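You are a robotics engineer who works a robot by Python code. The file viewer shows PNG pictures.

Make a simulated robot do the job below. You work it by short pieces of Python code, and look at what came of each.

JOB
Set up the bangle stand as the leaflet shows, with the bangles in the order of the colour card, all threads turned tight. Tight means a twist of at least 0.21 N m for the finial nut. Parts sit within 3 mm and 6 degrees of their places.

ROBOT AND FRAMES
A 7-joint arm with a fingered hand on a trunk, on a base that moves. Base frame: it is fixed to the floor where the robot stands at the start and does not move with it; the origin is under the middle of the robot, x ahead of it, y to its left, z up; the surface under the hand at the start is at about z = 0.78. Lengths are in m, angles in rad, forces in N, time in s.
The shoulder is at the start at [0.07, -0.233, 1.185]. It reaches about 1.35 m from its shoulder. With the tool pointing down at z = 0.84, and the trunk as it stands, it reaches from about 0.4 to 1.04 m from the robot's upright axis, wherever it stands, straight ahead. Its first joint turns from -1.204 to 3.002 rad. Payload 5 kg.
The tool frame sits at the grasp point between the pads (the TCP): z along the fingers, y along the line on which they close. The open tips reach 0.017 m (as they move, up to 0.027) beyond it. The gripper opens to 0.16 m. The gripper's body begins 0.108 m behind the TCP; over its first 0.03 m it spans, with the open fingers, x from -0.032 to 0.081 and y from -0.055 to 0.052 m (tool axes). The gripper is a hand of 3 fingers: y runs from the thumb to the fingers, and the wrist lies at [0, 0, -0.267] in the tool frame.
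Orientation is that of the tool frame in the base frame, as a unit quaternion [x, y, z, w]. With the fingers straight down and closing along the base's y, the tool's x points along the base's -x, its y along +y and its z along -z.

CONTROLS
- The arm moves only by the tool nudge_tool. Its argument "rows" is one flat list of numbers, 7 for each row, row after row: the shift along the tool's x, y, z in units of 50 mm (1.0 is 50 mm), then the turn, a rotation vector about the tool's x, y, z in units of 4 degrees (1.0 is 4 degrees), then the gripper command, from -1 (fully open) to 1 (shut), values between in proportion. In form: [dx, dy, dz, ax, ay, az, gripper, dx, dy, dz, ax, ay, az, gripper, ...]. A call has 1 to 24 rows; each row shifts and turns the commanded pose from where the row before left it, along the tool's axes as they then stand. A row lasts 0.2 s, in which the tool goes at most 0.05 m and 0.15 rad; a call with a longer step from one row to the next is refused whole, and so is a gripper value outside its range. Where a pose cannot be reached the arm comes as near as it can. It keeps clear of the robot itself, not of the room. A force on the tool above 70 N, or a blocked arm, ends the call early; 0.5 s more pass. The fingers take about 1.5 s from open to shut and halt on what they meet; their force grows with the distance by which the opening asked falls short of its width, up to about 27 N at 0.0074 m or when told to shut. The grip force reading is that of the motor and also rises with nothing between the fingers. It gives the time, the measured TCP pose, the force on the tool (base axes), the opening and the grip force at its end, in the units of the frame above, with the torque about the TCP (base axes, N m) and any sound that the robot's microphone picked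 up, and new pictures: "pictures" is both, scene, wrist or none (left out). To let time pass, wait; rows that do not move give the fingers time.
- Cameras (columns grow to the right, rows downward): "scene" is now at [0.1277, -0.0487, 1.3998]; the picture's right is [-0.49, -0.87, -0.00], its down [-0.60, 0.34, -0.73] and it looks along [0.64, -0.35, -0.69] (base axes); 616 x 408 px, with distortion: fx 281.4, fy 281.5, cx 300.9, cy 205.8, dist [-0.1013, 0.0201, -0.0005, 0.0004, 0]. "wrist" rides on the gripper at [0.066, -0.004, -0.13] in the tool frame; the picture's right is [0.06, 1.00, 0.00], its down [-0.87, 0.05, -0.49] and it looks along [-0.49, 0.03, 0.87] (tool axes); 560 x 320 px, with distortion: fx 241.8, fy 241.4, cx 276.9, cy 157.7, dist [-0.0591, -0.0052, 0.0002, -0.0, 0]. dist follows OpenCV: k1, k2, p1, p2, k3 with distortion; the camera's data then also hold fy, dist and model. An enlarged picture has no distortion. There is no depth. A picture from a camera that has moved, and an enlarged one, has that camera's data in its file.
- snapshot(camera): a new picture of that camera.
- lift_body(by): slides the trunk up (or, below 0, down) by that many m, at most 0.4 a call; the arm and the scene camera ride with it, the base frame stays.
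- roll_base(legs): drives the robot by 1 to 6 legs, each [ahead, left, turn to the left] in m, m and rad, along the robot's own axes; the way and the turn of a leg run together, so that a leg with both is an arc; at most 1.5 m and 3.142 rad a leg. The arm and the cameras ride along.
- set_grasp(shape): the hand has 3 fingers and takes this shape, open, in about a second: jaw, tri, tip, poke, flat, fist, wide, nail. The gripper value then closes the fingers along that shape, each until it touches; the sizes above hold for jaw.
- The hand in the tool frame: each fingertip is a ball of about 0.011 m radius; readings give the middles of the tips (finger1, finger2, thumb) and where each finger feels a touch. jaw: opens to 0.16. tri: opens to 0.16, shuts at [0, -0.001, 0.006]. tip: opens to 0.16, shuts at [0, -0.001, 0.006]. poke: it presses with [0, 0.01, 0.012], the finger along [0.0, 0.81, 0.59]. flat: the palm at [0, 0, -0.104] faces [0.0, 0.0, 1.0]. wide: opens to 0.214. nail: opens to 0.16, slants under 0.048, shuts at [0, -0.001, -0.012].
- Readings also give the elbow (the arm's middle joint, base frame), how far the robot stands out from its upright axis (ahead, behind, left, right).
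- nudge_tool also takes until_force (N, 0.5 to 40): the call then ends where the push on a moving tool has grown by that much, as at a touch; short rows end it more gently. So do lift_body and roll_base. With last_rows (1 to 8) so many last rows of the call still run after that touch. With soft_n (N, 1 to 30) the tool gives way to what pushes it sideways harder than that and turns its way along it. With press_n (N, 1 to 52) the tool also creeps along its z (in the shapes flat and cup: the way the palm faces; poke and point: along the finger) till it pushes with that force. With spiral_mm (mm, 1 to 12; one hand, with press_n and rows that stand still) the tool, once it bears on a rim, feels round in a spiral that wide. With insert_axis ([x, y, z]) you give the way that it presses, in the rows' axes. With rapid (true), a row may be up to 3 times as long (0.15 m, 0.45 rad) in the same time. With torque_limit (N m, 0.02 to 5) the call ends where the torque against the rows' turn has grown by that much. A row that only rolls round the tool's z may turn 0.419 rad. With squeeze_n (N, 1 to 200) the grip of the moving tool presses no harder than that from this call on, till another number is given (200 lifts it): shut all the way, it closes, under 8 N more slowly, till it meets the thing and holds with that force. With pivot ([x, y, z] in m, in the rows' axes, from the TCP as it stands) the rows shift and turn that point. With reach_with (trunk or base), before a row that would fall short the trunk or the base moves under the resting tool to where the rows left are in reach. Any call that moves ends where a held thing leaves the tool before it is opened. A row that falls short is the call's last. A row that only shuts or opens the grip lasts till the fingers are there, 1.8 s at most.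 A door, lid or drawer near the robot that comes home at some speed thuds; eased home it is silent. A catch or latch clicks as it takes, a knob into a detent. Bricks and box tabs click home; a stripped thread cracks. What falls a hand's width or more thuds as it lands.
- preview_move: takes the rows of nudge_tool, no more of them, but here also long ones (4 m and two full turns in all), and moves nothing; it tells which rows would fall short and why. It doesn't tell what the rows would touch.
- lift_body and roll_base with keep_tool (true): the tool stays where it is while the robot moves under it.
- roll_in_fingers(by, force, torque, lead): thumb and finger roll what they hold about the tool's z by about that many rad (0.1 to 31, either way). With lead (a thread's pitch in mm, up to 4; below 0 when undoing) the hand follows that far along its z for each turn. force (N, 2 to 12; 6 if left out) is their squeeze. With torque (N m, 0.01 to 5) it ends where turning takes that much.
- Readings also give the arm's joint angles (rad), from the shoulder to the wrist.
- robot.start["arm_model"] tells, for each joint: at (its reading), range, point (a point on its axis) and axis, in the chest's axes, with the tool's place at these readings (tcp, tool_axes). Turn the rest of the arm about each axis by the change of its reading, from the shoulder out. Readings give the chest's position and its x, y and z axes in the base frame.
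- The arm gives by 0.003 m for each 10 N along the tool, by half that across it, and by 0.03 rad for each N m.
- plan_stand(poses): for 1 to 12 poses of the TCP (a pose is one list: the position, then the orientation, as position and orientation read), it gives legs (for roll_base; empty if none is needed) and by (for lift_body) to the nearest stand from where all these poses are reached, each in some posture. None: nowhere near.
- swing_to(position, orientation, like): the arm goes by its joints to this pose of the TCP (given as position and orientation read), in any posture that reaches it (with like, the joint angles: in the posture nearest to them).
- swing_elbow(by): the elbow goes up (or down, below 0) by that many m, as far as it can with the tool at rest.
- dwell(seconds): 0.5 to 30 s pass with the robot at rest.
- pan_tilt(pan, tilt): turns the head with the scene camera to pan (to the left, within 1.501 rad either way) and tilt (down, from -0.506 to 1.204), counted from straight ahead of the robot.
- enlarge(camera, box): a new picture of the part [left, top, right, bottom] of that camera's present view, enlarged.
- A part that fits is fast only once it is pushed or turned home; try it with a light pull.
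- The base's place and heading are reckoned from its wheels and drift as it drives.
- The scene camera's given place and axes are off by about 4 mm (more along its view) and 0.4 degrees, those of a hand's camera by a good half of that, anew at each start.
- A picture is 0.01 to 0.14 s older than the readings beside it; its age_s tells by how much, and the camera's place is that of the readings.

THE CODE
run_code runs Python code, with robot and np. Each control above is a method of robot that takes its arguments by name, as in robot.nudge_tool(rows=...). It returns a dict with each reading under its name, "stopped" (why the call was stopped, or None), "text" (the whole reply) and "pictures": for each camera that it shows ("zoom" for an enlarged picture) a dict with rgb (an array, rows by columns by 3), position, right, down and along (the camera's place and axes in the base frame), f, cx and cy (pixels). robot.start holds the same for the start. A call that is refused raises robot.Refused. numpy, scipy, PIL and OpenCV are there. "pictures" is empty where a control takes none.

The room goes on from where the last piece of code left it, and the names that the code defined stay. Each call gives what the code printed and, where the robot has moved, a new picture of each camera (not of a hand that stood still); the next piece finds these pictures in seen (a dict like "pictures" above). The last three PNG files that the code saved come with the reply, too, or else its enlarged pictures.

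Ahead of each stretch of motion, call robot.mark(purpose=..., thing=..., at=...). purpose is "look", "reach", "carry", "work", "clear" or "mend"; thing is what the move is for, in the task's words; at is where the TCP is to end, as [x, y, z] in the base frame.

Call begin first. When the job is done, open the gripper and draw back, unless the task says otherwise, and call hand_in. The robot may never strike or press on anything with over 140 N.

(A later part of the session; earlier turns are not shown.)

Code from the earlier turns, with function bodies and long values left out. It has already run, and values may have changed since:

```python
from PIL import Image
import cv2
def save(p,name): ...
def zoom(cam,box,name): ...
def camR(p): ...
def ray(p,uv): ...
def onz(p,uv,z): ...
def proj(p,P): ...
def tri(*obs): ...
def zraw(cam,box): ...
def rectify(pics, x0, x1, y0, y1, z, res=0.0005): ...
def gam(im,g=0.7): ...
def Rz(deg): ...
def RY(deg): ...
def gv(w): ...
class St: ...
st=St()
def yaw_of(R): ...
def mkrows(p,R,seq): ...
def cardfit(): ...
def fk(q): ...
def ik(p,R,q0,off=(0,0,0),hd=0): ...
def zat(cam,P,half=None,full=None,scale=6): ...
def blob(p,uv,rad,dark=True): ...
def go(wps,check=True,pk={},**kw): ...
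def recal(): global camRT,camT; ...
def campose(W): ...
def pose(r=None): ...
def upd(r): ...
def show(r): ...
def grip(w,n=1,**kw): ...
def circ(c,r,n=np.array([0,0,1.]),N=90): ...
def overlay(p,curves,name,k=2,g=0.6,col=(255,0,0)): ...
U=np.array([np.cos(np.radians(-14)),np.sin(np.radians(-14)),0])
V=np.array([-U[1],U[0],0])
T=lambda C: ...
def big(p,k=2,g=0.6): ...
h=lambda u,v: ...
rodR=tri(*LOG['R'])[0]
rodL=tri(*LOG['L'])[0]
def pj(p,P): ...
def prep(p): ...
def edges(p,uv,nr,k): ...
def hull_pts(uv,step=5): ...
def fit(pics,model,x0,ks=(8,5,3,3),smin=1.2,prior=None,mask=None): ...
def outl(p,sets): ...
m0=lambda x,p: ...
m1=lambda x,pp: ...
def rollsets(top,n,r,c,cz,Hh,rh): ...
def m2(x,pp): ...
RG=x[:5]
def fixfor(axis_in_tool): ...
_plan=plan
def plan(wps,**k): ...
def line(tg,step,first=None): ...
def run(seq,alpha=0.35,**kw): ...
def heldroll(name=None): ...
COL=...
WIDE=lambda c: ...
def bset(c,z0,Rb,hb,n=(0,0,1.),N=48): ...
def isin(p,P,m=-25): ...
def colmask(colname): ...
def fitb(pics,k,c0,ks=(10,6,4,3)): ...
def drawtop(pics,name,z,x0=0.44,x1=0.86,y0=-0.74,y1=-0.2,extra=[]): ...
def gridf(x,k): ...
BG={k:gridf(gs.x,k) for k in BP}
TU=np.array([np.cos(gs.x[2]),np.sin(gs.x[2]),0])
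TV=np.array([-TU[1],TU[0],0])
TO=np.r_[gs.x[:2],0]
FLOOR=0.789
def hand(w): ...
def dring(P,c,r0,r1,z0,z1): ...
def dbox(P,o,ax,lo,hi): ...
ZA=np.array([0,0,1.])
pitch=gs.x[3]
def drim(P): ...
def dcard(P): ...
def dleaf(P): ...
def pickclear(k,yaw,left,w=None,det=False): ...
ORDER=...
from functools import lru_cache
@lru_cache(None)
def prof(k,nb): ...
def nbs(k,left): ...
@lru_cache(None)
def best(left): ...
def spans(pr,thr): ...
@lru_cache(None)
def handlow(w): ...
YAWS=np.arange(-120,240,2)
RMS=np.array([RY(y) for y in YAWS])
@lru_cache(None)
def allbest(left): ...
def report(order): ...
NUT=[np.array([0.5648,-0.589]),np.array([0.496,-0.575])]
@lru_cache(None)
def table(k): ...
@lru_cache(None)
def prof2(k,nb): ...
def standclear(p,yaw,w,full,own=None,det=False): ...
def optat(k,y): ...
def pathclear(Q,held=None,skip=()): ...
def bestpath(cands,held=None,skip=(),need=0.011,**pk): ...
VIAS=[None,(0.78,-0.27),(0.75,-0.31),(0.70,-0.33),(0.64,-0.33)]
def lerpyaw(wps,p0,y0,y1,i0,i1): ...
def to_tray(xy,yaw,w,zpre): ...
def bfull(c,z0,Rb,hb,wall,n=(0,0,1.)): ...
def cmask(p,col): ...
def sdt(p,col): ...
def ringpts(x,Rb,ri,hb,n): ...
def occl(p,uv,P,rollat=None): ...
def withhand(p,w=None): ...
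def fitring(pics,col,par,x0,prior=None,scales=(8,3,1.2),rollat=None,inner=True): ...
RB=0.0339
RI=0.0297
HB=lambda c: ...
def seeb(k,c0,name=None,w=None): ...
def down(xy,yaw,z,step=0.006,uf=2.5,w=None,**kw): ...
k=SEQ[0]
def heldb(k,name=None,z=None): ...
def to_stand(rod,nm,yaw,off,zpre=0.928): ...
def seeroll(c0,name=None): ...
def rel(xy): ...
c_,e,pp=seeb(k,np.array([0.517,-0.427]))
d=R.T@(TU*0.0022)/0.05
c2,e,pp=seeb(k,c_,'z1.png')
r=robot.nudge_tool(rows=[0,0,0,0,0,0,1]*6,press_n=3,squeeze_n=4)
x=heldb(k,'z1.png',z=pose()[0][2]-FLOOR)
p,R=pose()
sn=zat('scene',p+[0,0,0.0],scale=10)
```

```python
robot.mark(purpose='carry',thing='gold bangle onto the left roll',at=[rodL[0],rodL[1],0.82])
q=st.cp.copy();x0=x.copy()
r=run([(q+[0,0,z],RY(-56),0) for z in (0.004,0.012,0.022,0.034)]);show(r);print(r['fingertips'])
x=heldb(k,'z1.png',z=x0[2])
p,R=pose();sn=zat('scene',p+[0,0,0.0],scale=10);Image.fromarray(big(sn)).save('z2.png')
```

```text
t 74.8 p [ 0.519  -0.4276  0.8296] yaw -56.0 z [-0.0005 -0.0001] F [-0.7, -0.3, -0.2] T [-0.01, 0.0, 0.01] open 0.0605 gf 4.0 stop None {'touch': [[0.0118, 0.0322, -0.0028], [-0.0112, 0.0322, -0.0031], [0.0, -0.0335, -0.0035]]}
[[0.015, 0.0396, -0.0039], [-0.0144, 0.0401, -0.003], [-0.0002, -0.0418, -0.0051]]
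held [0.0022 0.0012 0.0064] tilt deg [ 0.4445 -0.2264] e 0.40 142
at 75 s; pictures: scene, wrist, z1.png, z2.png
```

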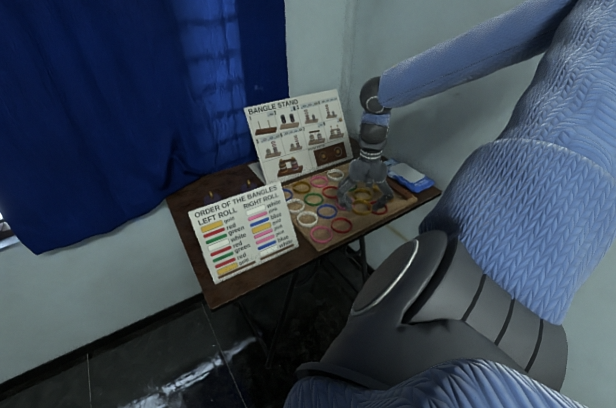

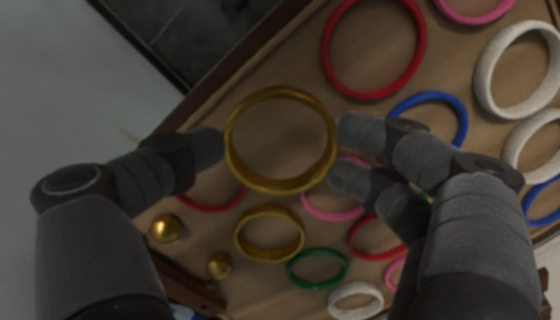

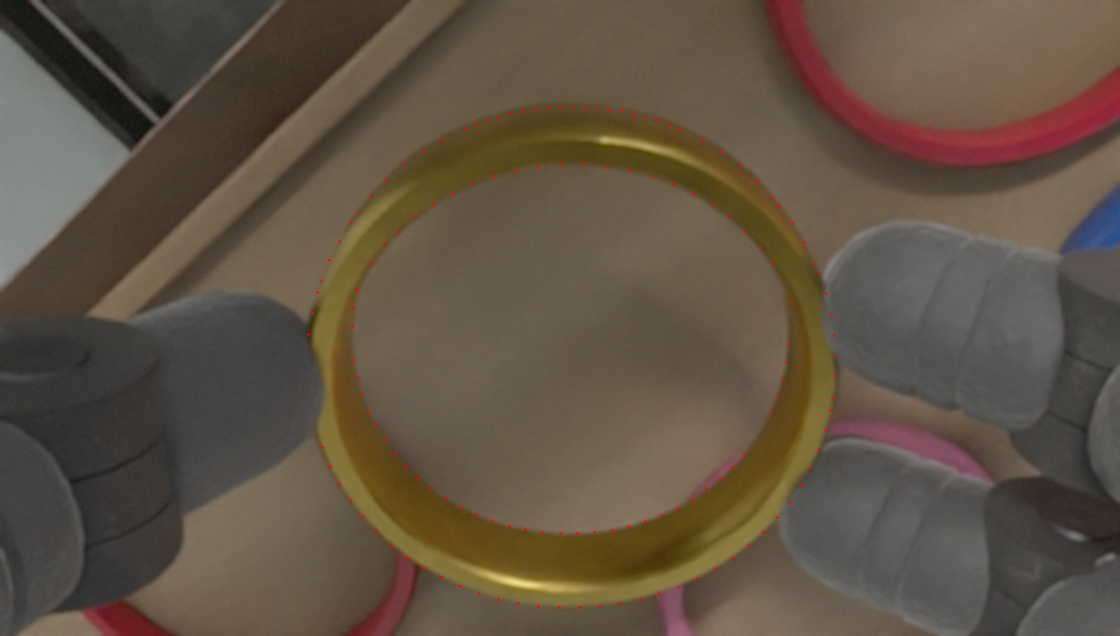

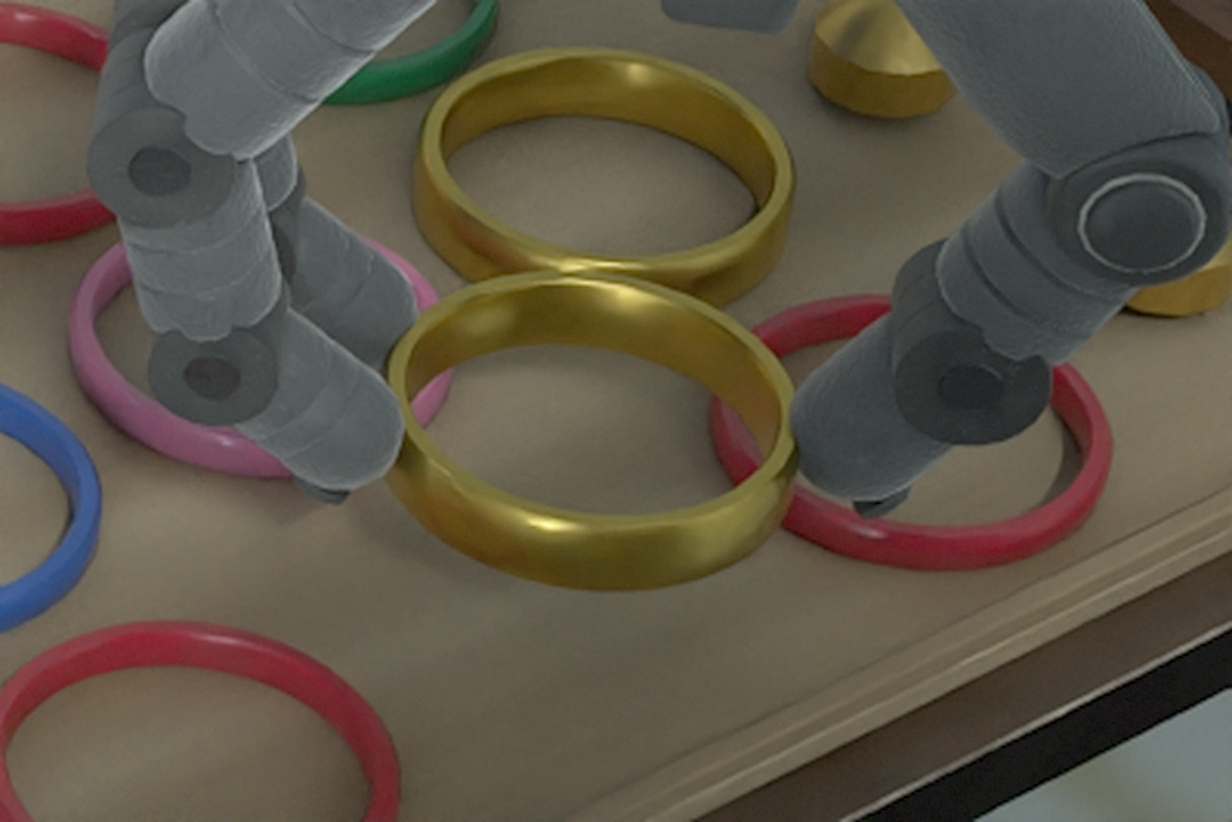

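```python
st.shape='nail';_handjaw=hand
def hand(w):
    if st.shape!='nail' or w>=0.072: return _handjaw(w)
    s=min((0.072-w)/0.0115,2.1);S=[];e_=max(0,0.048-w)/2
    def seg(a,b,r0,r1,n=5):
        for t in np.linspace(0,1,n): S.append([*(np.array(a)*(1-t)+np.array(b)*t),r0*(1-t)+r1*t])
    for sx in (-0.0152,0.0152):
        tip=(sx,0.0465-0.0065*s-e_,0.006-0.0092*min(s,2));dip=(sx,0.0648-0.001*s-e_,-0.012-0.004*s);pip=(sx,0.0695+0.0025*s-e_*0.6,-0.053-0.004*s);mcp=(sx,0.035,-0.11)
        seg(tip,dip,0.011,0.0125,7);seg(dip,pip,0.0135,0.015);seg(pip,mcp,0.015,0.015)
    tip=(0,-0.0475+0.0058*s+e_,0.005-0.0095*min(s,1.85));ip=(0,-0.056-0.004*s+e_,-0.019-0.004*s);mp=(0,-0.069-0.008*s+e_*0.6,-0.06-0.002*s);b=(0,-0.035,-0.11)
    seg(tip,ip,0.0115,0.0135,7);seg(ip,mp,0.014,0.016);seg(mp,b,0.016,0.017)
    for y in (-0.012,0.006): S.append([0.066,y,-0.13,0.018])
    for y in (-0.022,0.022): S.append([0,y,-0.14,0.036])
    return np.array(S)
def to_stand(rod,nm,yaw,off,zb=0.906,lift=True):
    p=st.cp.copy();C=[];T=rod[:2]-(RY(yaw)@np.r_[off[:2],0])[:2];zpre=zb+off[2]
    for via in VIAS[::-1]:
        for h1 in (0.968,1.0):
            for h2 in (0.88,0.92,0.97,1.0):
                if h2>h1+0.003: continue
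                wps=[((p[0],p[1],p[2]+0.012),0,0,0.004),((p[0],p[1],h2),0,0,min(0.08,h2-p[2]-0.02))]
                if via: wps.append(((*via,max(h2,h1-0.005)),0,0,0.08))
                wps+=[((T[0],T[1],h1),0,0,h1-0.942),((T[0],T[1],zpre),0,0)]
                C.append(lerpyaw(wps,p,st.yaw,yaw,1,len(wps)-2))
    wps,cost=bestpath(C,held=st.r['opening'],skip=(nm,))
    assert cost<1.6
    return go(wps,pk=dict(amax=0.25))
print({a:round(b*1000) for a,b in standclear(np.r_[rodL[:2],0.82],-50,0.06,[],'L',True).items()})
r=to_stand(rodL,'L',-50,x)
if not r['stopped']:
    x=heldb(k,'z1.png',z=x[2])
    pp=seeroll(rodL);overlay(pp,[circ(rodL,0.003,N=20),circ([*rodL[:2],0.895],0.0236)],'z2.png')
```

```text
{'card': 21, 'leaf': 206, 'R': 27}
path {'card': 29, 'leaf': 152, 'L': 16, 'R': 26} 17 rows 0.58
18 rows; err [-0.0004 -0.0012 -0.0005] t 78.9 p [ 0.8163 -0.0736  0.912 ] yaw -50.0 z [ 0.0035 -0.0005] F [-0.4, 0.5, -0.3] T [0.01, 0.02, 0.01] open 0.0605 gf 4.4 stop None {'touch': [[0.0115, 0.0323, -0.0033], [-0.0103, 0.032, -0.0033], [-0.0009, -0.0335, -0.0043]]}
held [0.0015 0.0011 0.0072] tilt deg [ 1.2945 -0.1405] e 0.65 134
at 79 s; pictures: scene, wrist, z1.png, z2.png
```

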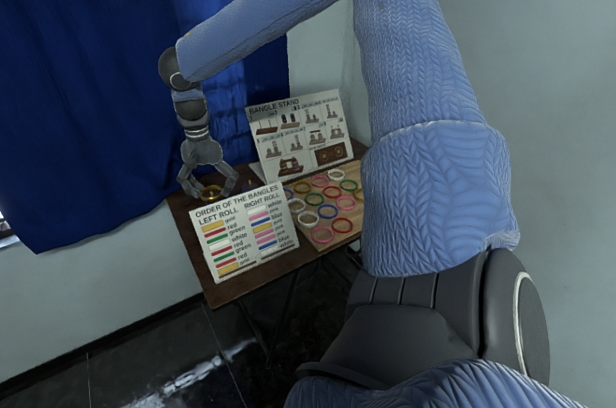

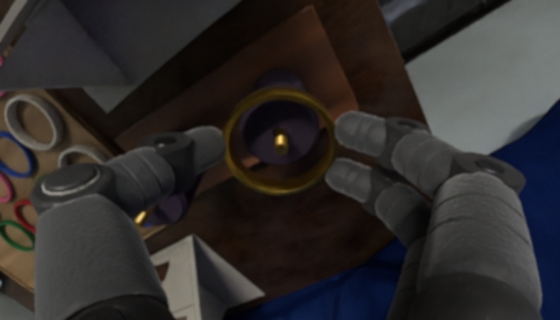

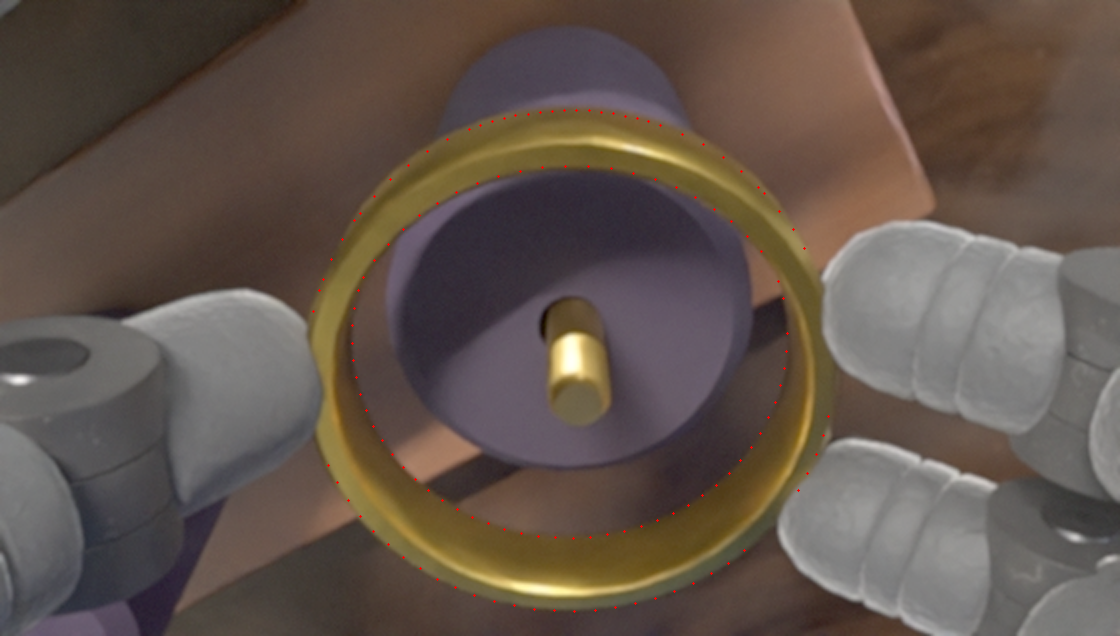

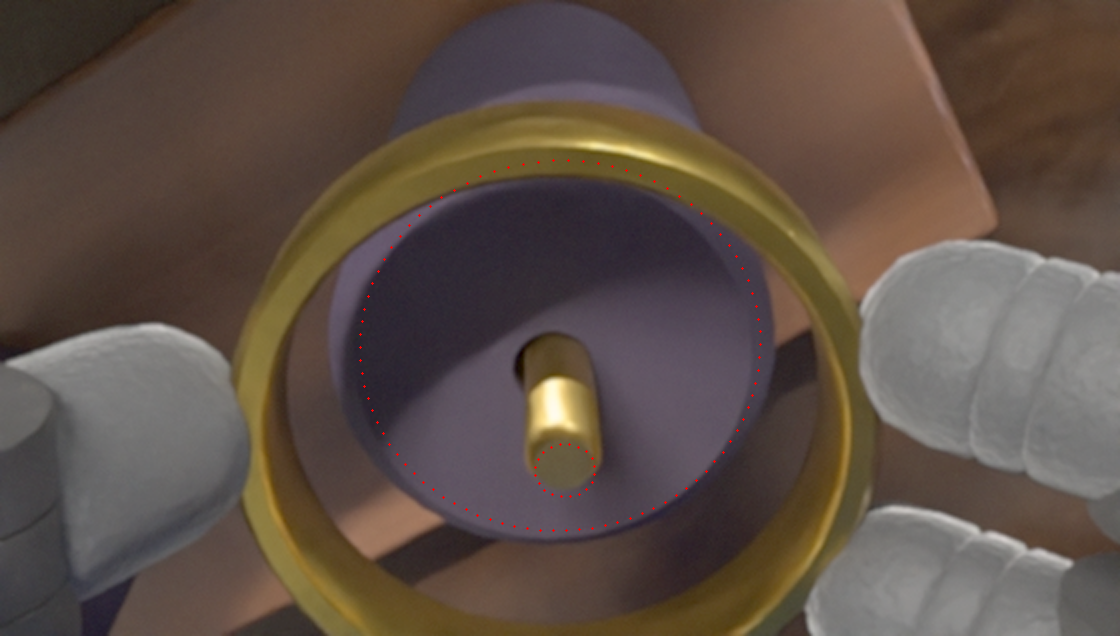

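```python
ZTOP=0.8945
def ringmask(pp,o,hb,n=(0,0,1),grow=7):
    O,Ib,It=ringpts(o,RB,RI,hb,n);m=np.zeros(pp['rgb'].shape[:2],np.uint8)
    cv2.fillConvexPoly(m,cv2.convexHull(pj(pp,O).astype(np.int32)),1)
    a=np.zeros_like(m);b=np.zeros_like(m)
    cv2.fillConvexPoly(a,pj(pp,Ib).astype(np.int32),1);cv2.fillConvexPoly(b,pj(pp,It).astype(np.int32),1)
    m[(a&b)>0]=0
    return cv2.dilate(m,np.ones((grow,grow),np.uint8))
def fitroll(c0,k=None,x=None,name=None,stackz=0.80):
    W=st.W;uv=pj(W,np.vstack([circ([c0[0],c0[1],0.895],0.038),circ([c0[0],c0[1],0.81],0.03)]));lo=np.maximum(uv.min(0),0);hi=np.minimum(uv.max(0),[559,319])
    pp=withhand(zraw('wrist',[*lo,*hi]));p,R=pose()
    m=ringmask(pp,p+R@x[:3],HB(COL[k[0]][k[1]]),R@[x[3]*30,x[4]*30,-1],11) if k else np.zeros(pp['rgb'].shape[:2],np.uint8)
    def mk(p_,ci,q,C):
        s=np.clip(np.round(q).astype(int),0,[m.shape[1]-1,m.shape[0]-1]);return (m[s[:,1],s[:,0]]==0)&~occl(p_,q,C)&(C[:,2]>stackz)
    mod=lambda y,p_:rollsets([y[0],y[1],ZTOP],[0,0,1],*RG)[:2]
    y,e,M=fit([pp],mod,c0[:2],ks=(16,10,5,3),mask=mk)
    if name: overlay(pp,outl(pp,mod(y,pp)),name)
    return y,e,int(sum((q[7]>0).sum() for q in M))
y,e,n_=fitroll(rodL,k,x,'z1.png');p,R=pose();print(y,e,n_,'ring-roll',(p+R@x[:3])[:2]-y)
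```

```text
[ 0.8164 -0.0717] 0.26478238275974836 152 ring-roll [-0.0003 -0.    ]
at 79 s; pictures: z1.png
```

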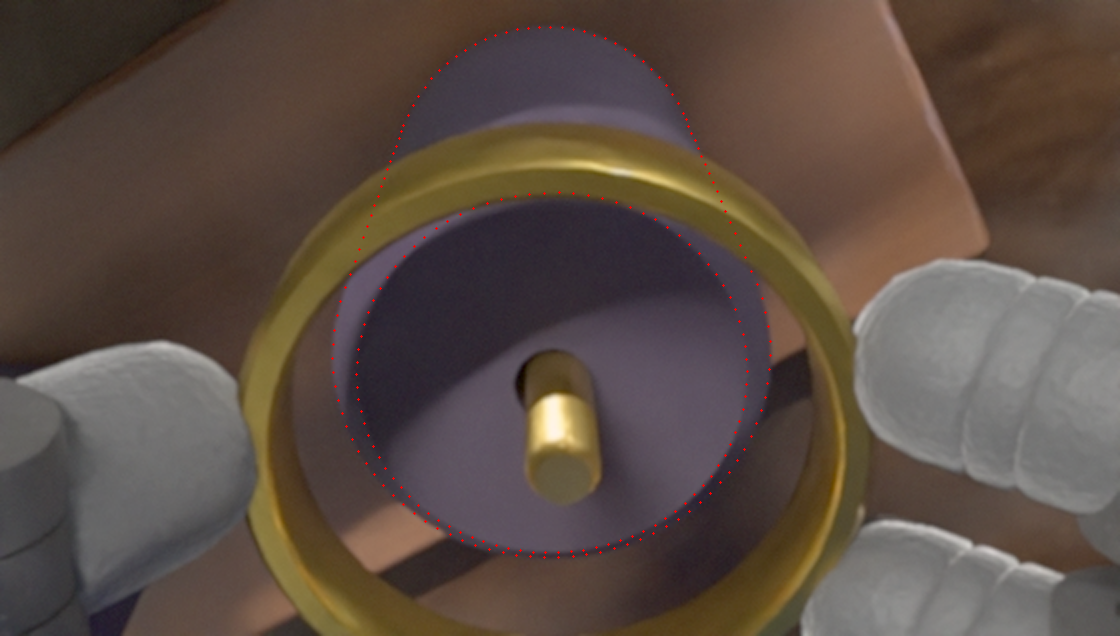

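```python
def slide(dxy,zfast,zend,uf=3):
    q=st.cp.copy();Rt=RY(round(st.yaw))@st.fix;a=q[:2]+dxy;w=st.w
    if zfast<q[2]-0.012:
        L=q[2]-zfast;n=max(2,int(np.ceil(L/0.016)));f=np.sin(np.linspace(0,1,n+1)[1:]*np.pi/2);f=0.5*(f+(1-np.cos(np.linspace(0,1,n+1)[1:]*np.pi))/2)
        r=run([(np.r_[a,q[2]-L*t],Rt,w) for t in f],alpha=0.0);show(r)
        if r['stopped']: return r
    z0=st.cp[2];n=max(1,int(np.ceil((z0-zend)/0.004)))
    r=run([(np.r_[a,z0+(zend-z0)*(i+1)/n],Rt,w) for i in range(n)],until_force=uf,alpha=0.0);show(r);return r
r=slide(y-(p+R@x[:3])[:2],0.826,0.8165)
x=heldb(k,'z1.png',z=x[2]);y,e,n_=fitroll(rodL,k,x,'z2.png',stackz=0.83);p,R=pose();print(y,e,n_,'ring-roll',(p+R@x[:3])[:2]-y)
```

```text
t 80.5 p [ 0.8174 -0.0718  0.8263] yaw -49.9 z [0.0043 0.0008] F [-0.1, 0.7, -0.6] T [-0.01, 0.02, -0.04] open 0.0605 gf 4.2 stop None {'touch': [[0.0115, 0.0325, -0.003], [-0.0105, 0.0323, -0.0035], [0.0003, -0.0322, -0.0037]]}
t 81.8 p [ 0.8154 -0.0714  0.8176] yaw -50.0 z [ 0.0042 -0.0003] F [0.4, 0.4, -0.5] T [-0.02, -0.02, -0.02] open 0.0605 gf 4.0 stop None {'touch': [[0.0111, 0.0317, -0.0031], [-0.0109, 0.0319, -0.0029], [-0.0004, -0.0327, -0.0034]]}
held [-0.0311  0.0084  0.2738] tilt deg [-130.3418    3.8378] e 1.67 80
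[ 0.8205 -0.0707] 0.39384237716318765 120 ring-roll [ 0.0225 -0.0192]
at 82 s; pictures: scene, wrist, z1.png, z2.png
```

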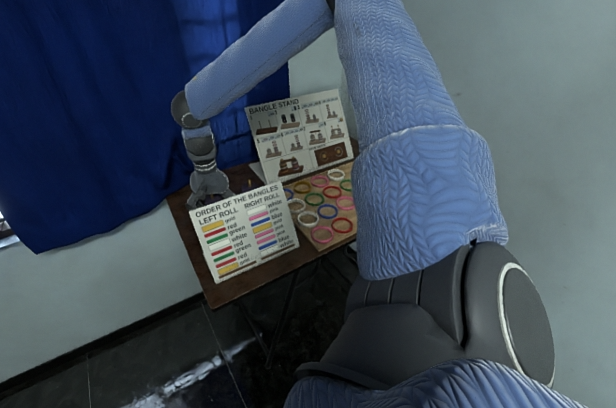

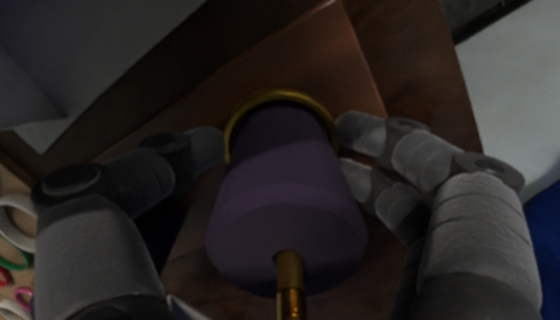

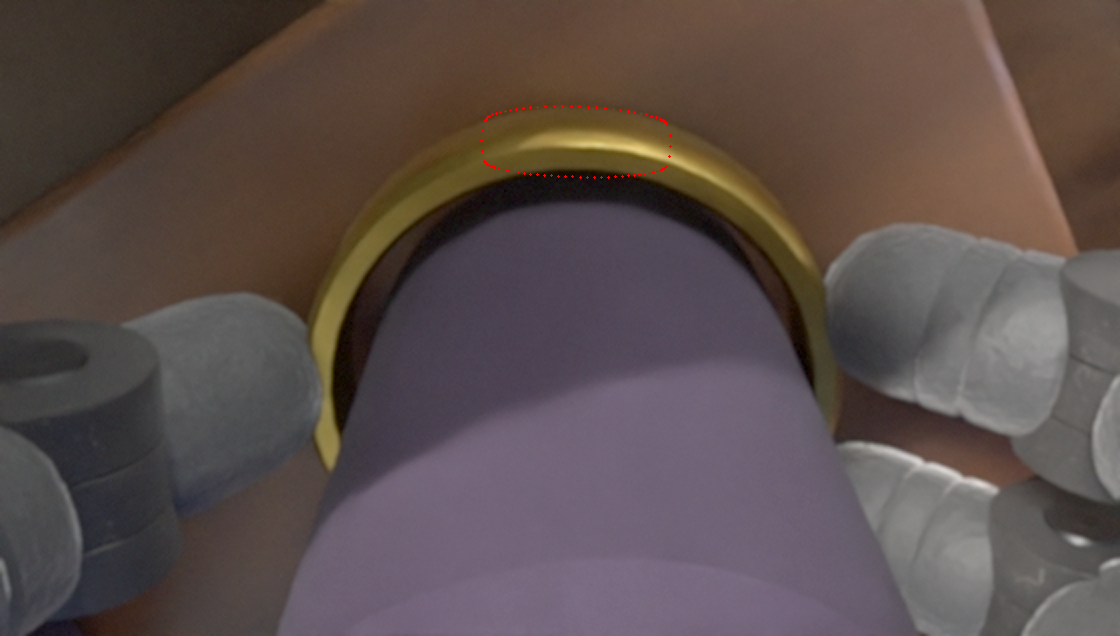

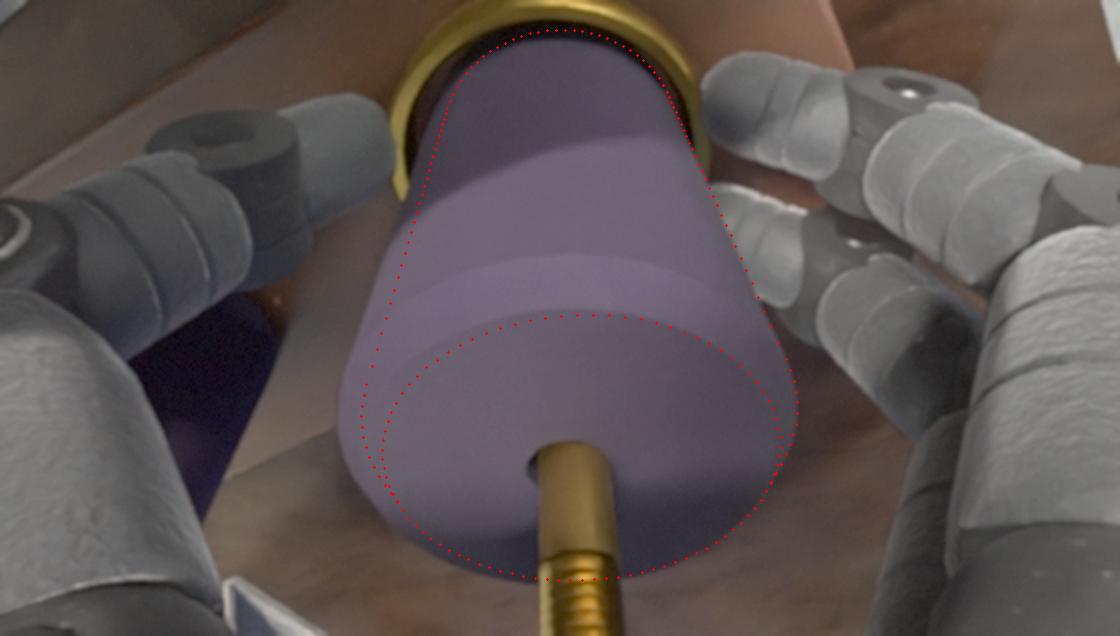

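```python
FT=0.7873   # tray floor by touch
BG={kk:v+[-0.0003,0.0012] for kk,v in BG.items()};TO=TO+[-0.0003,0.0012,0]
def drim(P):
    A=[TU,TV,ZA];z=FT+0.0042;L=3*pitch
    return np.minimum.reduce([dbox(P,TO,A,[0.0415,-0.4,0.7],[0.047,0.047,z]),dbox(P,TO,A,[-L-0.047,-0.4,0.7],[-L-0.0415,0.047,z]),dbox(P,TO,A,[-L-0.047,0.041,0.7],[0.047,0.047,z])])
def tipz(w): return 0.006-0.0092*np.clip((0.072-w)/0.0115,0,2)
def lowhand(w):
    S=hand(w);S=S[S[:,2]>-0.04].copy();S[:,3]-=0.001
    s=np.clip((0.072-w)/0.0115,0,2);N=[]
    for sx in (-0.0152,0.0152):
        for ox in (-0.003,0.003):
            for b_,u_ in ((0,0),(0.005,0.002),(0.010,0.005)): N.append([sx+ox,0.0465-0.0065*s+0.004-0.003*s+b_,tipz(w)+0.0106-u_,0.002])
    for ox in (-0.004,0.004):
        for b_,u_ in ((0,0),(0.004,0.003),(0.008,0.007)): N.append([ox,-0.0475+0.0058*s-0.006+0.004*s-b_,tipz(w)+0.0106-u_,0.002])
    return np.vstack([S,N])
def stages(wide,w0): return [(w0,tipz(w0)+0.0126+0.0035),(0.0635,tipz(0.0635)+0.0126+0.0005),(0.060,tipz(0.060)+0.0126)]+([] if wide else [(0.054,0.008)])
OPT=[(w,dx,dy) for w in (0.0665,0.069) for dx in (-0.002,0,0.002) for dy in (-0.0015,0,0.0015)]
@lru_cache(None)
def table(k):
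    wide=WIDE(COL[k[0]][k[1]]);T={}
    big_=[]
    for y in YAWS:
        S=hand(0.058);P=S[:,:3]@RY(y).T+np.r_[BG[k],FT+0.008];r=S[:,3]
        big_.append(min((dcard(P)-r).min()-0.006,(dleaf(P)-r).min()-0.006,(dring(P,rodR,-1,0.036,0.8,0.9)-r).min()))
    for (w,dx,dy) in OPT:
        S=np.vstack([lowhand(a)*[1,1,1,1]+[0,0,-b,0] for a,b in stages(wide,w)]);n0=len(lowhand(w))
        P=(np.einsum('yij,nj->yni',RMS,S[:,:3]+[dx,dy-0.001,0])+np.r_[BG[k],FT]).reshape(-1,3);r=S[:,3]
        f=lambda d,n=None:(d.reshape(len(YAWS),-1)-r)[:,:n].min(1)
        fx=[f(drim(P)),big_,f(dbox(P,(rodL+rodR)/2*[1,1,0],[U,V,ZA],[-0.052,-0.127,0.7],[0.052,0.127,0.8035]))]+[f(dring(P,c_,-1,0.0135,FT,FT+0.018)) for c_ in NUT]
        T.setdefault('fix',[]).append(np.minimum.reduce(fx));T.setdefault('own',[]).append(f(dring(P,BG[k],-1,0.034,FT-1,FT+HB(COL[k[0]][k[1]])),n0)+0.001)
        for m in nbs(k,BG): T.setdefault(m,[]).append(f(dring(P,BG[m],-1,0.034,FT-1,FT+HB(COL[m[0]][m[1]]))))
    return OPT,{a:np.array(b) for a,b in T.items()}
@lru_cache(None)
def prof2(k,nb):
    opts,T=table(k);C=np.minimum.reduce([T['fix'],T['own']]+[T[m] for m in nb])
    pen=np.array([0.25*(abs(o[1])+abs(o[2])) for o in opts])[:,None]
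    C2=np.minimum(C,0.0045)-pen-(np.maximum(0,np.abs(YAWS-160)-35)*0.6e-5+(YAWS>212)*0.002)[None]
    return C2.max(0),C2.argmax(0),C
st.left=set(BG)-{(3,2)}
allbest.cache_clear();AB=allbest(frozenset(st.left))
for c_,o in AB: print(round(c_,1),o)
def report(order):
    left=set(st.left)
    for k in order:
        pr,ai,C=prof2(k,nbs(k,left));j=pr.argmax()
        print(k,COL[k[0]][k[1]],'%.1f mm'%(C[ai[j],j]*1000),YAWS[j],table(k)[0][ai[j]],spans(pr,pr.max()-0.0008));left.remove(k)
report(AB[0][1]);print(optat((3,3),-36),optat((3,3),-30),optat((3,3),-42))
```

```text
60.1 ((3, 1), (1, 3), (1, 2), (0, 3), (1, 1), (3, 3), (2, 3), (1, 0), (2, 1), (0, 2), (2, 2), (0, 1), (0, 0), (3, 0), (2, 0))
60.1 ((3, 1), (1, 3), (1, 2), (0, 3), (1, 1), (3, 3), (2, 3), (1, 0), (2, 1), (2, 2), (0, 2), (0, 1), (0, 0), (3, 0), (2, 0))
60.1 ((3, 3), (1, 3), (1, 2), (0, 3), (1, 1), (3, 1), (2, 3), (1, 0), (2, 1), (0, 2), (2, 2), (0, 1), (0, 0), (3, 0), (2, 0))
60.1 ((3, 3), (1, 3), (1, 2), (0, 3), (1, 1), (3, 1), (2, 3), (1, 0), (2, 1), (2, 2), (0, 2), (0, 1), (0, 0), (3, 0), (2, 0))
60.1 ((3, 1), (1, 3), (1, 2), (0, 3), (1, 1), (3, 3), (2, 3), (1, 0), (2, 1), (3, 0), (0, 2), (0, 1), (0, 0), (2, 2), (2, 0))
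60.1 ((3, 1), (1, 3), (1, 2), (0, 3), (1, 1), (3, 3), (2, 3), (1, 0), (2, 1), (0, 2), (3, 0), (0, 1), (0, 0), (2, 2), (2, 0))
(3, 1) red 5.0 mm 202 (0.0665, 0, 0) [(200, 208)]
(1, 3) green 5.0 mm 134 (0.0665, 0, 0) [(130, 138), (200, 206)]
(1, 2) red 5.0 mm 132 (0.0665, 0, 0) [(128, 138), (200, 210)]
(0, 3) white 3.5 mm 132 (0.069, 0, 0) [(128, 136)]
(1, 1) green 5.0 mm 132 (0.0665, 0, 0) [(128, 134), (202, 206)]
(3, 3) red 5.0 mm -26 (0.0665, 0, 0) [(-48, -24)]
(2, 3) gold 3.5 mm 128 (0.069, 0, 0) [(40, 130), (206, 212)]
(1, 0) white 1.1 mm 126 (0.0665, 0.002, 0.0015) [(126, 126)]
(2, 1) blue 5.0 mm 116 (0.0665, 0, 0) [(44, 120)]
(0, 2) pink 4.5 mm 130 (0.0665, 0, 0) [(128, 134)]
(2, 2) pink 5.0 mm 126 (0.0665, 0, 0) [(-8, 212)]
(0, 1) gold 3.5 mm 132 (0.069, 0, 0) [(128, 136)]
(0, 0) blue 1.0 mm 122 (0.0665, 0, 0.0015) [(120, 126)]
(3, 0) pink 0.8 mm 210 (0.0665, -0.002, 0.0015) [(208, 212)]
(2, 0) white 3.5 mm 116 (0.069, 0, 0) [(56, 118)]
((0.0665, 0, 0), np.float64(5.0)) ((0.0665, 0, 0), np.float64(5.0)) ((0.0665, 0, 0), np.float64(5.0))
at 82 s; pictures: none, as the robot has not moved
```

```python
SEQ=[(3,2),(3,3),(1,3),(1,2),(0,3),(1,1),(3,1),(2,3),(1,0),(2,1),(2,2),(0,2),(0,1),(0,0),(3,0),(2,0)]
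assert [COL[i][j] for i,j in SEQ]==ORDER
def release(thing,w=0.068,up=0.002):
    q=st.cp.copy();robot.mark(purpose='clear',thing=thing,at=[q[0],q[1],0.965])
    r=run([(q+[0,0,up*0.5],st.cR,w),(q+[0,0,up],st.cR,w)],alpha=0);show(r);print(r['fingertips']);return r
def to_tray(xy,yaw,w,zpre):
    p=st.cp.copy();C=[]
    for via in VIAS:
        for h1 in (0.968,1.0):
            for h2 in (0.87,0.92,0.965,1.0):
                if h2>h1: continue
                wps=[((p[0],p[1],h1),0,st.w,h1-0.94)]
                if via: wps.append(((*via,max(h2,h1-0.012)),0,w,0.08))
                wps+=[((xy[0],xy[1],h2),0,w,min(0.08,h2-zpre-0.005)),((xy[0],xy[1],zpre),0,w)]
                C.append(lerpyaw(wps,p,st.yaw,yaw,0,len(wps)-2))
    wps,cost=bestpath(C,skip=('L','R'))
    assert cost<1.6
    return go(wps)
_plan0=_plan
def _plan(wps,start=None,**k): return _plan0(wps,start=(st.cp,st.yaw),**k)
r=release('gold bangle',up=0.003)
wr=zraw('wrist',[180,60,380,200]);Image.fromarray(big(wr)).save('z2.png')
st.full=['L'];k=SEQ[1]
robot.mark(purpose='reach',thing='red bangle',at=[*BG[k],0.796])
r=to_tray(BG[k],-36,0.068,0.826);print(r['fingertips'])
c_,e,pp=seeb(k,BG[k],'z1.png');p,R=pose();print(c_,c_-BG[k],e,R.T@(np.r_[c_,FLOOR]-p))
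```

```text
t 82.6 p [ 0.816  -0.0722  0.8191] yaw -50.0 z [0.0051 0.0013] F [0.2, -0.1, 0.2] T [0.03, 0.01, 0.01] open 0.0643 gf 0.1 stop None {}
[[0.0148, 0.0441, 0.0021], [-0.0158, 0.044, 0.0026], [0.0001, -0.0467, 0.0021]]
path {'card': 28, 'leaf': 155, 'R': 26, 'L': 28} 20 rows 0.71
20 rows; err [0.0016 0.0008 0.003 ] t 87.0 p [ 0.5032 -0.5034  0.829 ] yaw -36.2 z [ 0.0047 -0.0001] F [0.1, 0.4, -0.1] T [-0.01, -0.01, 0.0] open 0.0667 gf 0.1 stop None {}
[[0.0152, 0.0456, 0.0029], [-0.0146, 0.0448, 0.0022], [-0.0003, -0.0466, 0.0022]]
[ 0.5021 -0.5023] [0.0004 0.0019] 1.138710820234341 [0.0018 0.0001 0.04  ]
at 87 s; pictures: scene, wrist, z2.png, z1.png
```

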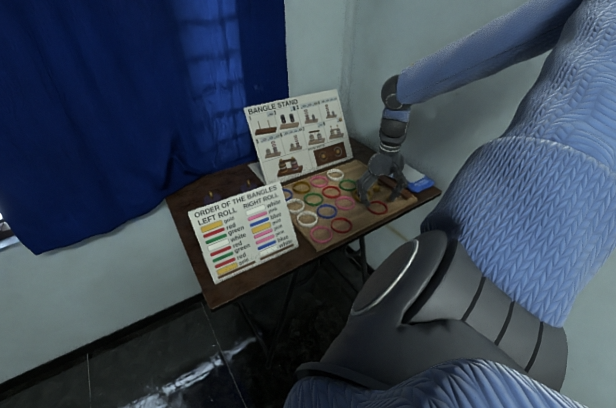

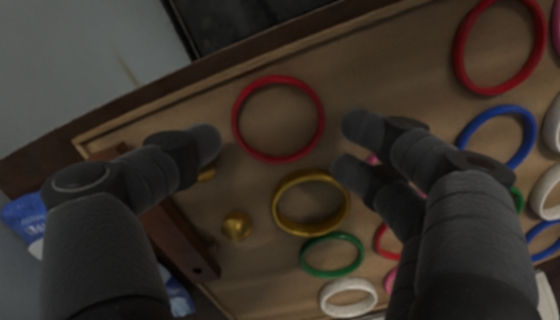

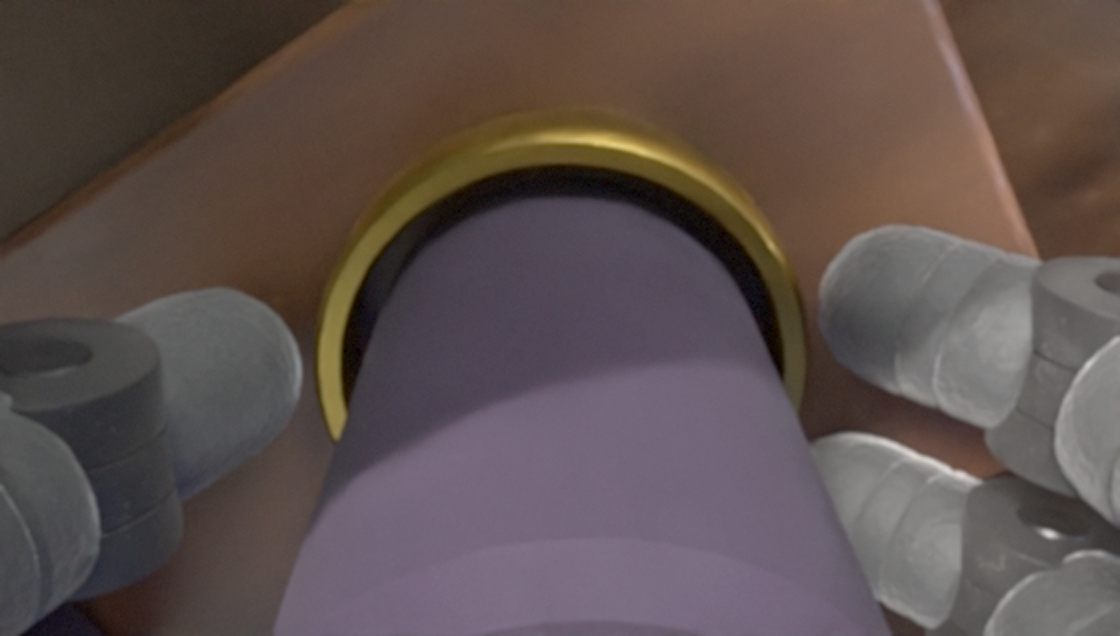

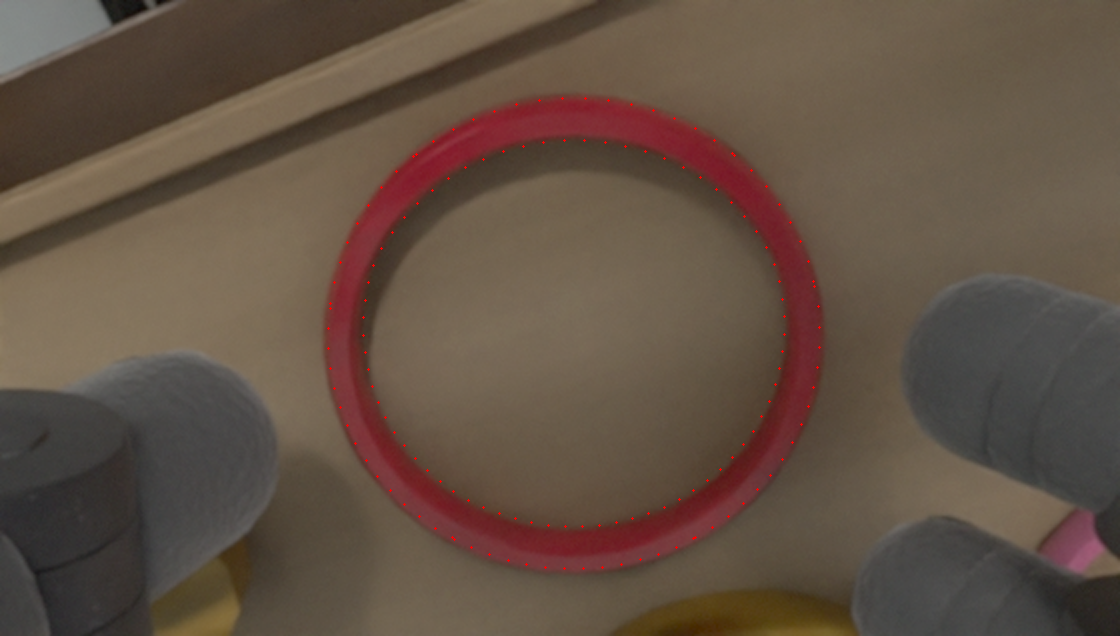

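```python
def seeb3(k,c0,name=None):
    """ring's bottom centre in the tool frame, with height from its apparent size"""
    col=COL[k[0]][k[1]];W=st.W;p,R=pose()
    uv=pj(W,circ([*c0[:2],FLOOR+0.005],0.046));lo=np.maximum(uv.min(0),0);hi=np.minimum(uv.max(0),[559,319])
    pp=withhand(zraw('wrist',[*lo,*hi]))
    x,e,P=fitring([pp],col,lambda x:([x[0],x[1],FLOOR],RB,RI,HB(col),[0,0,1]),c0[:2],scales=(12,6,3))
    x,e,P=fitring([pp],col,lambda x:([x[0],x[1],x[2]-x[3]],RB+x[3],RI-x[3],HB(col)+2*x[3],[0,0,1]),[*x,FLOOR,0],scales=(3,1.2),prior=lambda x:np.array([(x[2]-FLOOR)/0.003,x[3]/0.001]))
    if name: overlay(pp,P,name)
    print('ring',x,'tool',R.T@(x[:3]-p),'e %.2f'%e,len(P[0]))
    return x[:3]
c3=seeb3(k,c_);p,R=pose()
ET=np.array([0.0008,0.0012,0])     # where a centred ring appears in the tool frame
tgt=rel(c3[:2]-(R@ET)[:2]);dz=st.cp[2]-p[2]+(c3[2]-0.7895)*0.7;print('dz',dz)
Rt=RY(-36);st.yawhint=-36
seq=[(np.r_[tgt,z+dz],Rt,w) for z,w in ((0.821,0.068),(0.812,0.068),(0.806,0.068),(0.804,0.060),(0.801,0.060))]
r=run(seq,alpha=0,squeeze_n=8);show(r);print(r['fingertips'])
r=robot.nudge_tool(rows=[0,0,0,0,0,0,gv(0.060)]*8,press_n=3);upd(r);show(r);print(r['fingertips'])
c4=seeb3(k,c3,'z1.png')
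p,R=pose();sn=zat('scene',p+[0,0,0.0],scale=10);Image.fromarray(big(sn)).save('z2.png')
```

```text
ring [ 0.5016 -0.502   0.7907  0.0001] tool [0.0023 0.     0.0383] e 0.22 148
dz -0.0011289524879103952
t 88.6 p [ 0.5019 -0.5045  0.7982] yaw -36.2 z [ 0.0039 -0.0002] F [0.4, 0.5, 2.1] T [-0.02, 0.04, -0.01] open 0.0626 gf 5.1 stop None {'touch': [[0.0137, 0.0315, 0.0049], [-0.0126, 0.0319, 0.0042], [0.0007, -0.0332, 0.005]]}
[[0.015, 0.0396, 0.0], [-0.0146, 0.0399, -0.001], [-0.0002, -0.0412, -0.002]]
t 90.5 p [ 0.5014 -0.5039  0.7975] yaw -36.2 z [ 0.0039 -0.0035] F [-1.0, -0.1, 4.8] T [-0.02, 0.06, 0.03] open 0.0609 gf 5.1 stop None {'mean force': [0.04, -0.09, 1.95], 'touch': [[0.0137, 0.032, 0.0029], [-0.0119, 0.0323, 0.003], [0.0014, -0.0358, 0.0058]]}
[[0.0147, 0.0394, -0.0011], [-0.0151, 0.0388, -0.0028], [0.0001, -0.0399, -0.0029]]
ring [ 0.5018 -0.5016  0.7891  0.    ] tool [0.0011 0.0021 0.0084] e 0.29 131
at 91 s; pictures: scene, wrist, z1.png, z2.png
```

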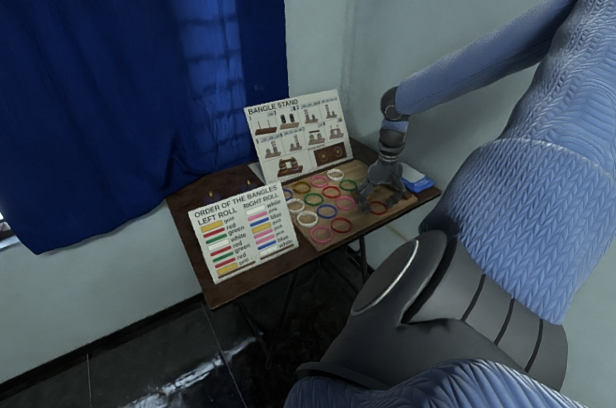

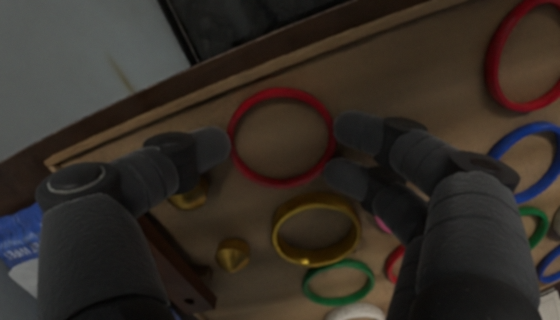

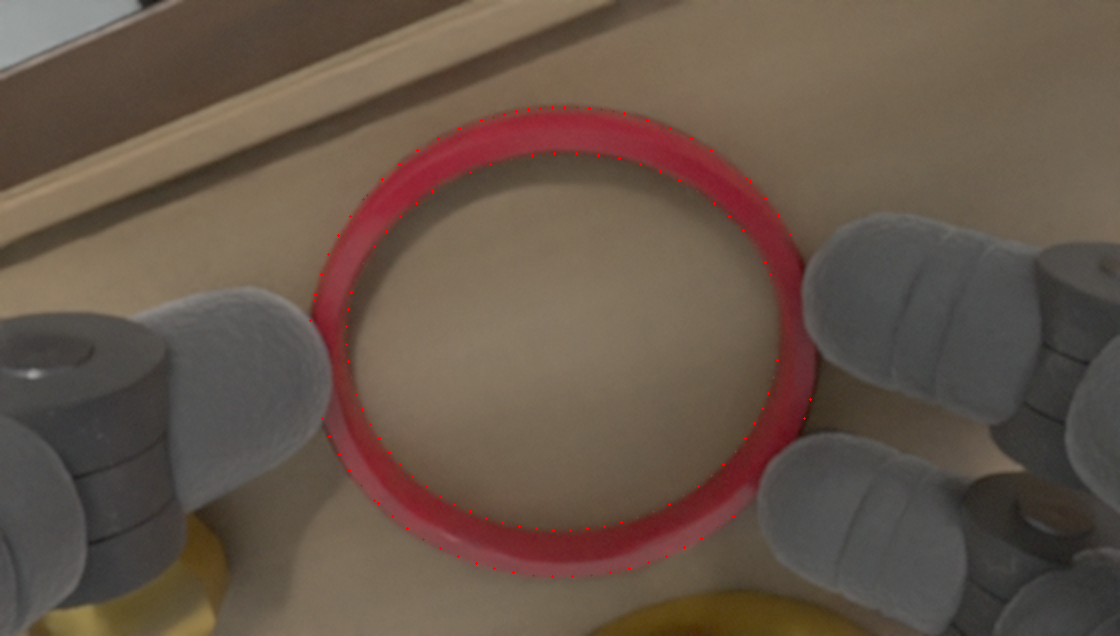

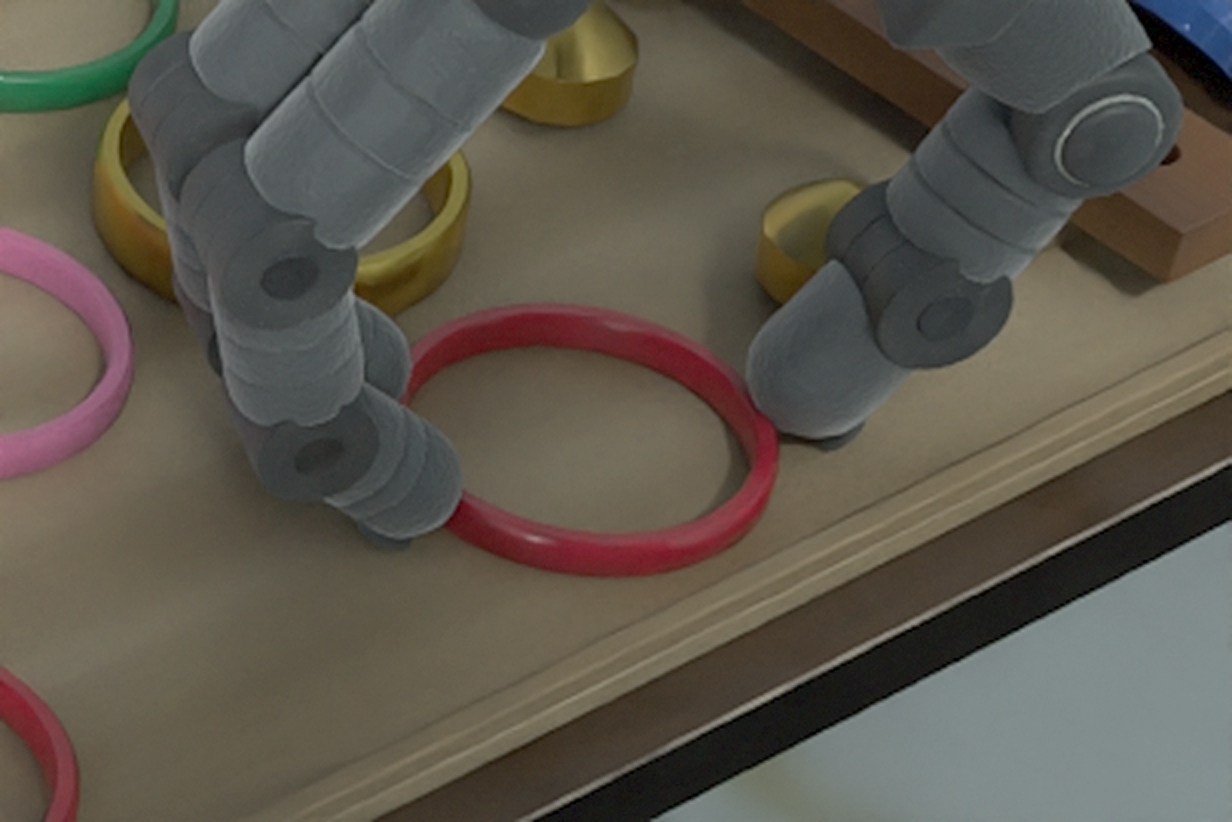

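```python
r=grip(0,squeeze_n=10);print(r['fingertips'])
c4=seeb3(k,c3,'z1.png')
p,R=pose();sn=zat('scene',p+[0,0,0.0],scale=10);Image.fromarray(big(sn)).save('z2.png')
```

```text
t 90.9 p [ 0.5014 -0.504   0.7975] yaw -36.2 z [ 0.0036 -0.0038] F [-1.6, 0.7, 4.3] T [0.0, 0.04, -0.01] open 0.0609 gf 5.0 stop None {'mean force': [-0.28, 0.32, 4.23], 'touch': [[0.0145, 0.0331, 0.0023], [-0.0111, 0.0321, 0.0029], [0.0019, -0.0341, 0.0052]]}
[[0.0147, 0.0394, -0.0011], [-0.0151, 0.0388, -0.0028], [0.0001, -0.0399, -0.0029]]
ring [ 0.5018 -0.5016  0.7892  0.    ] tool [0.0011 0.0022 0.0082] e 0.25 131
at 91 s; pictures: scene, wrist, z1.png, z2.png
```

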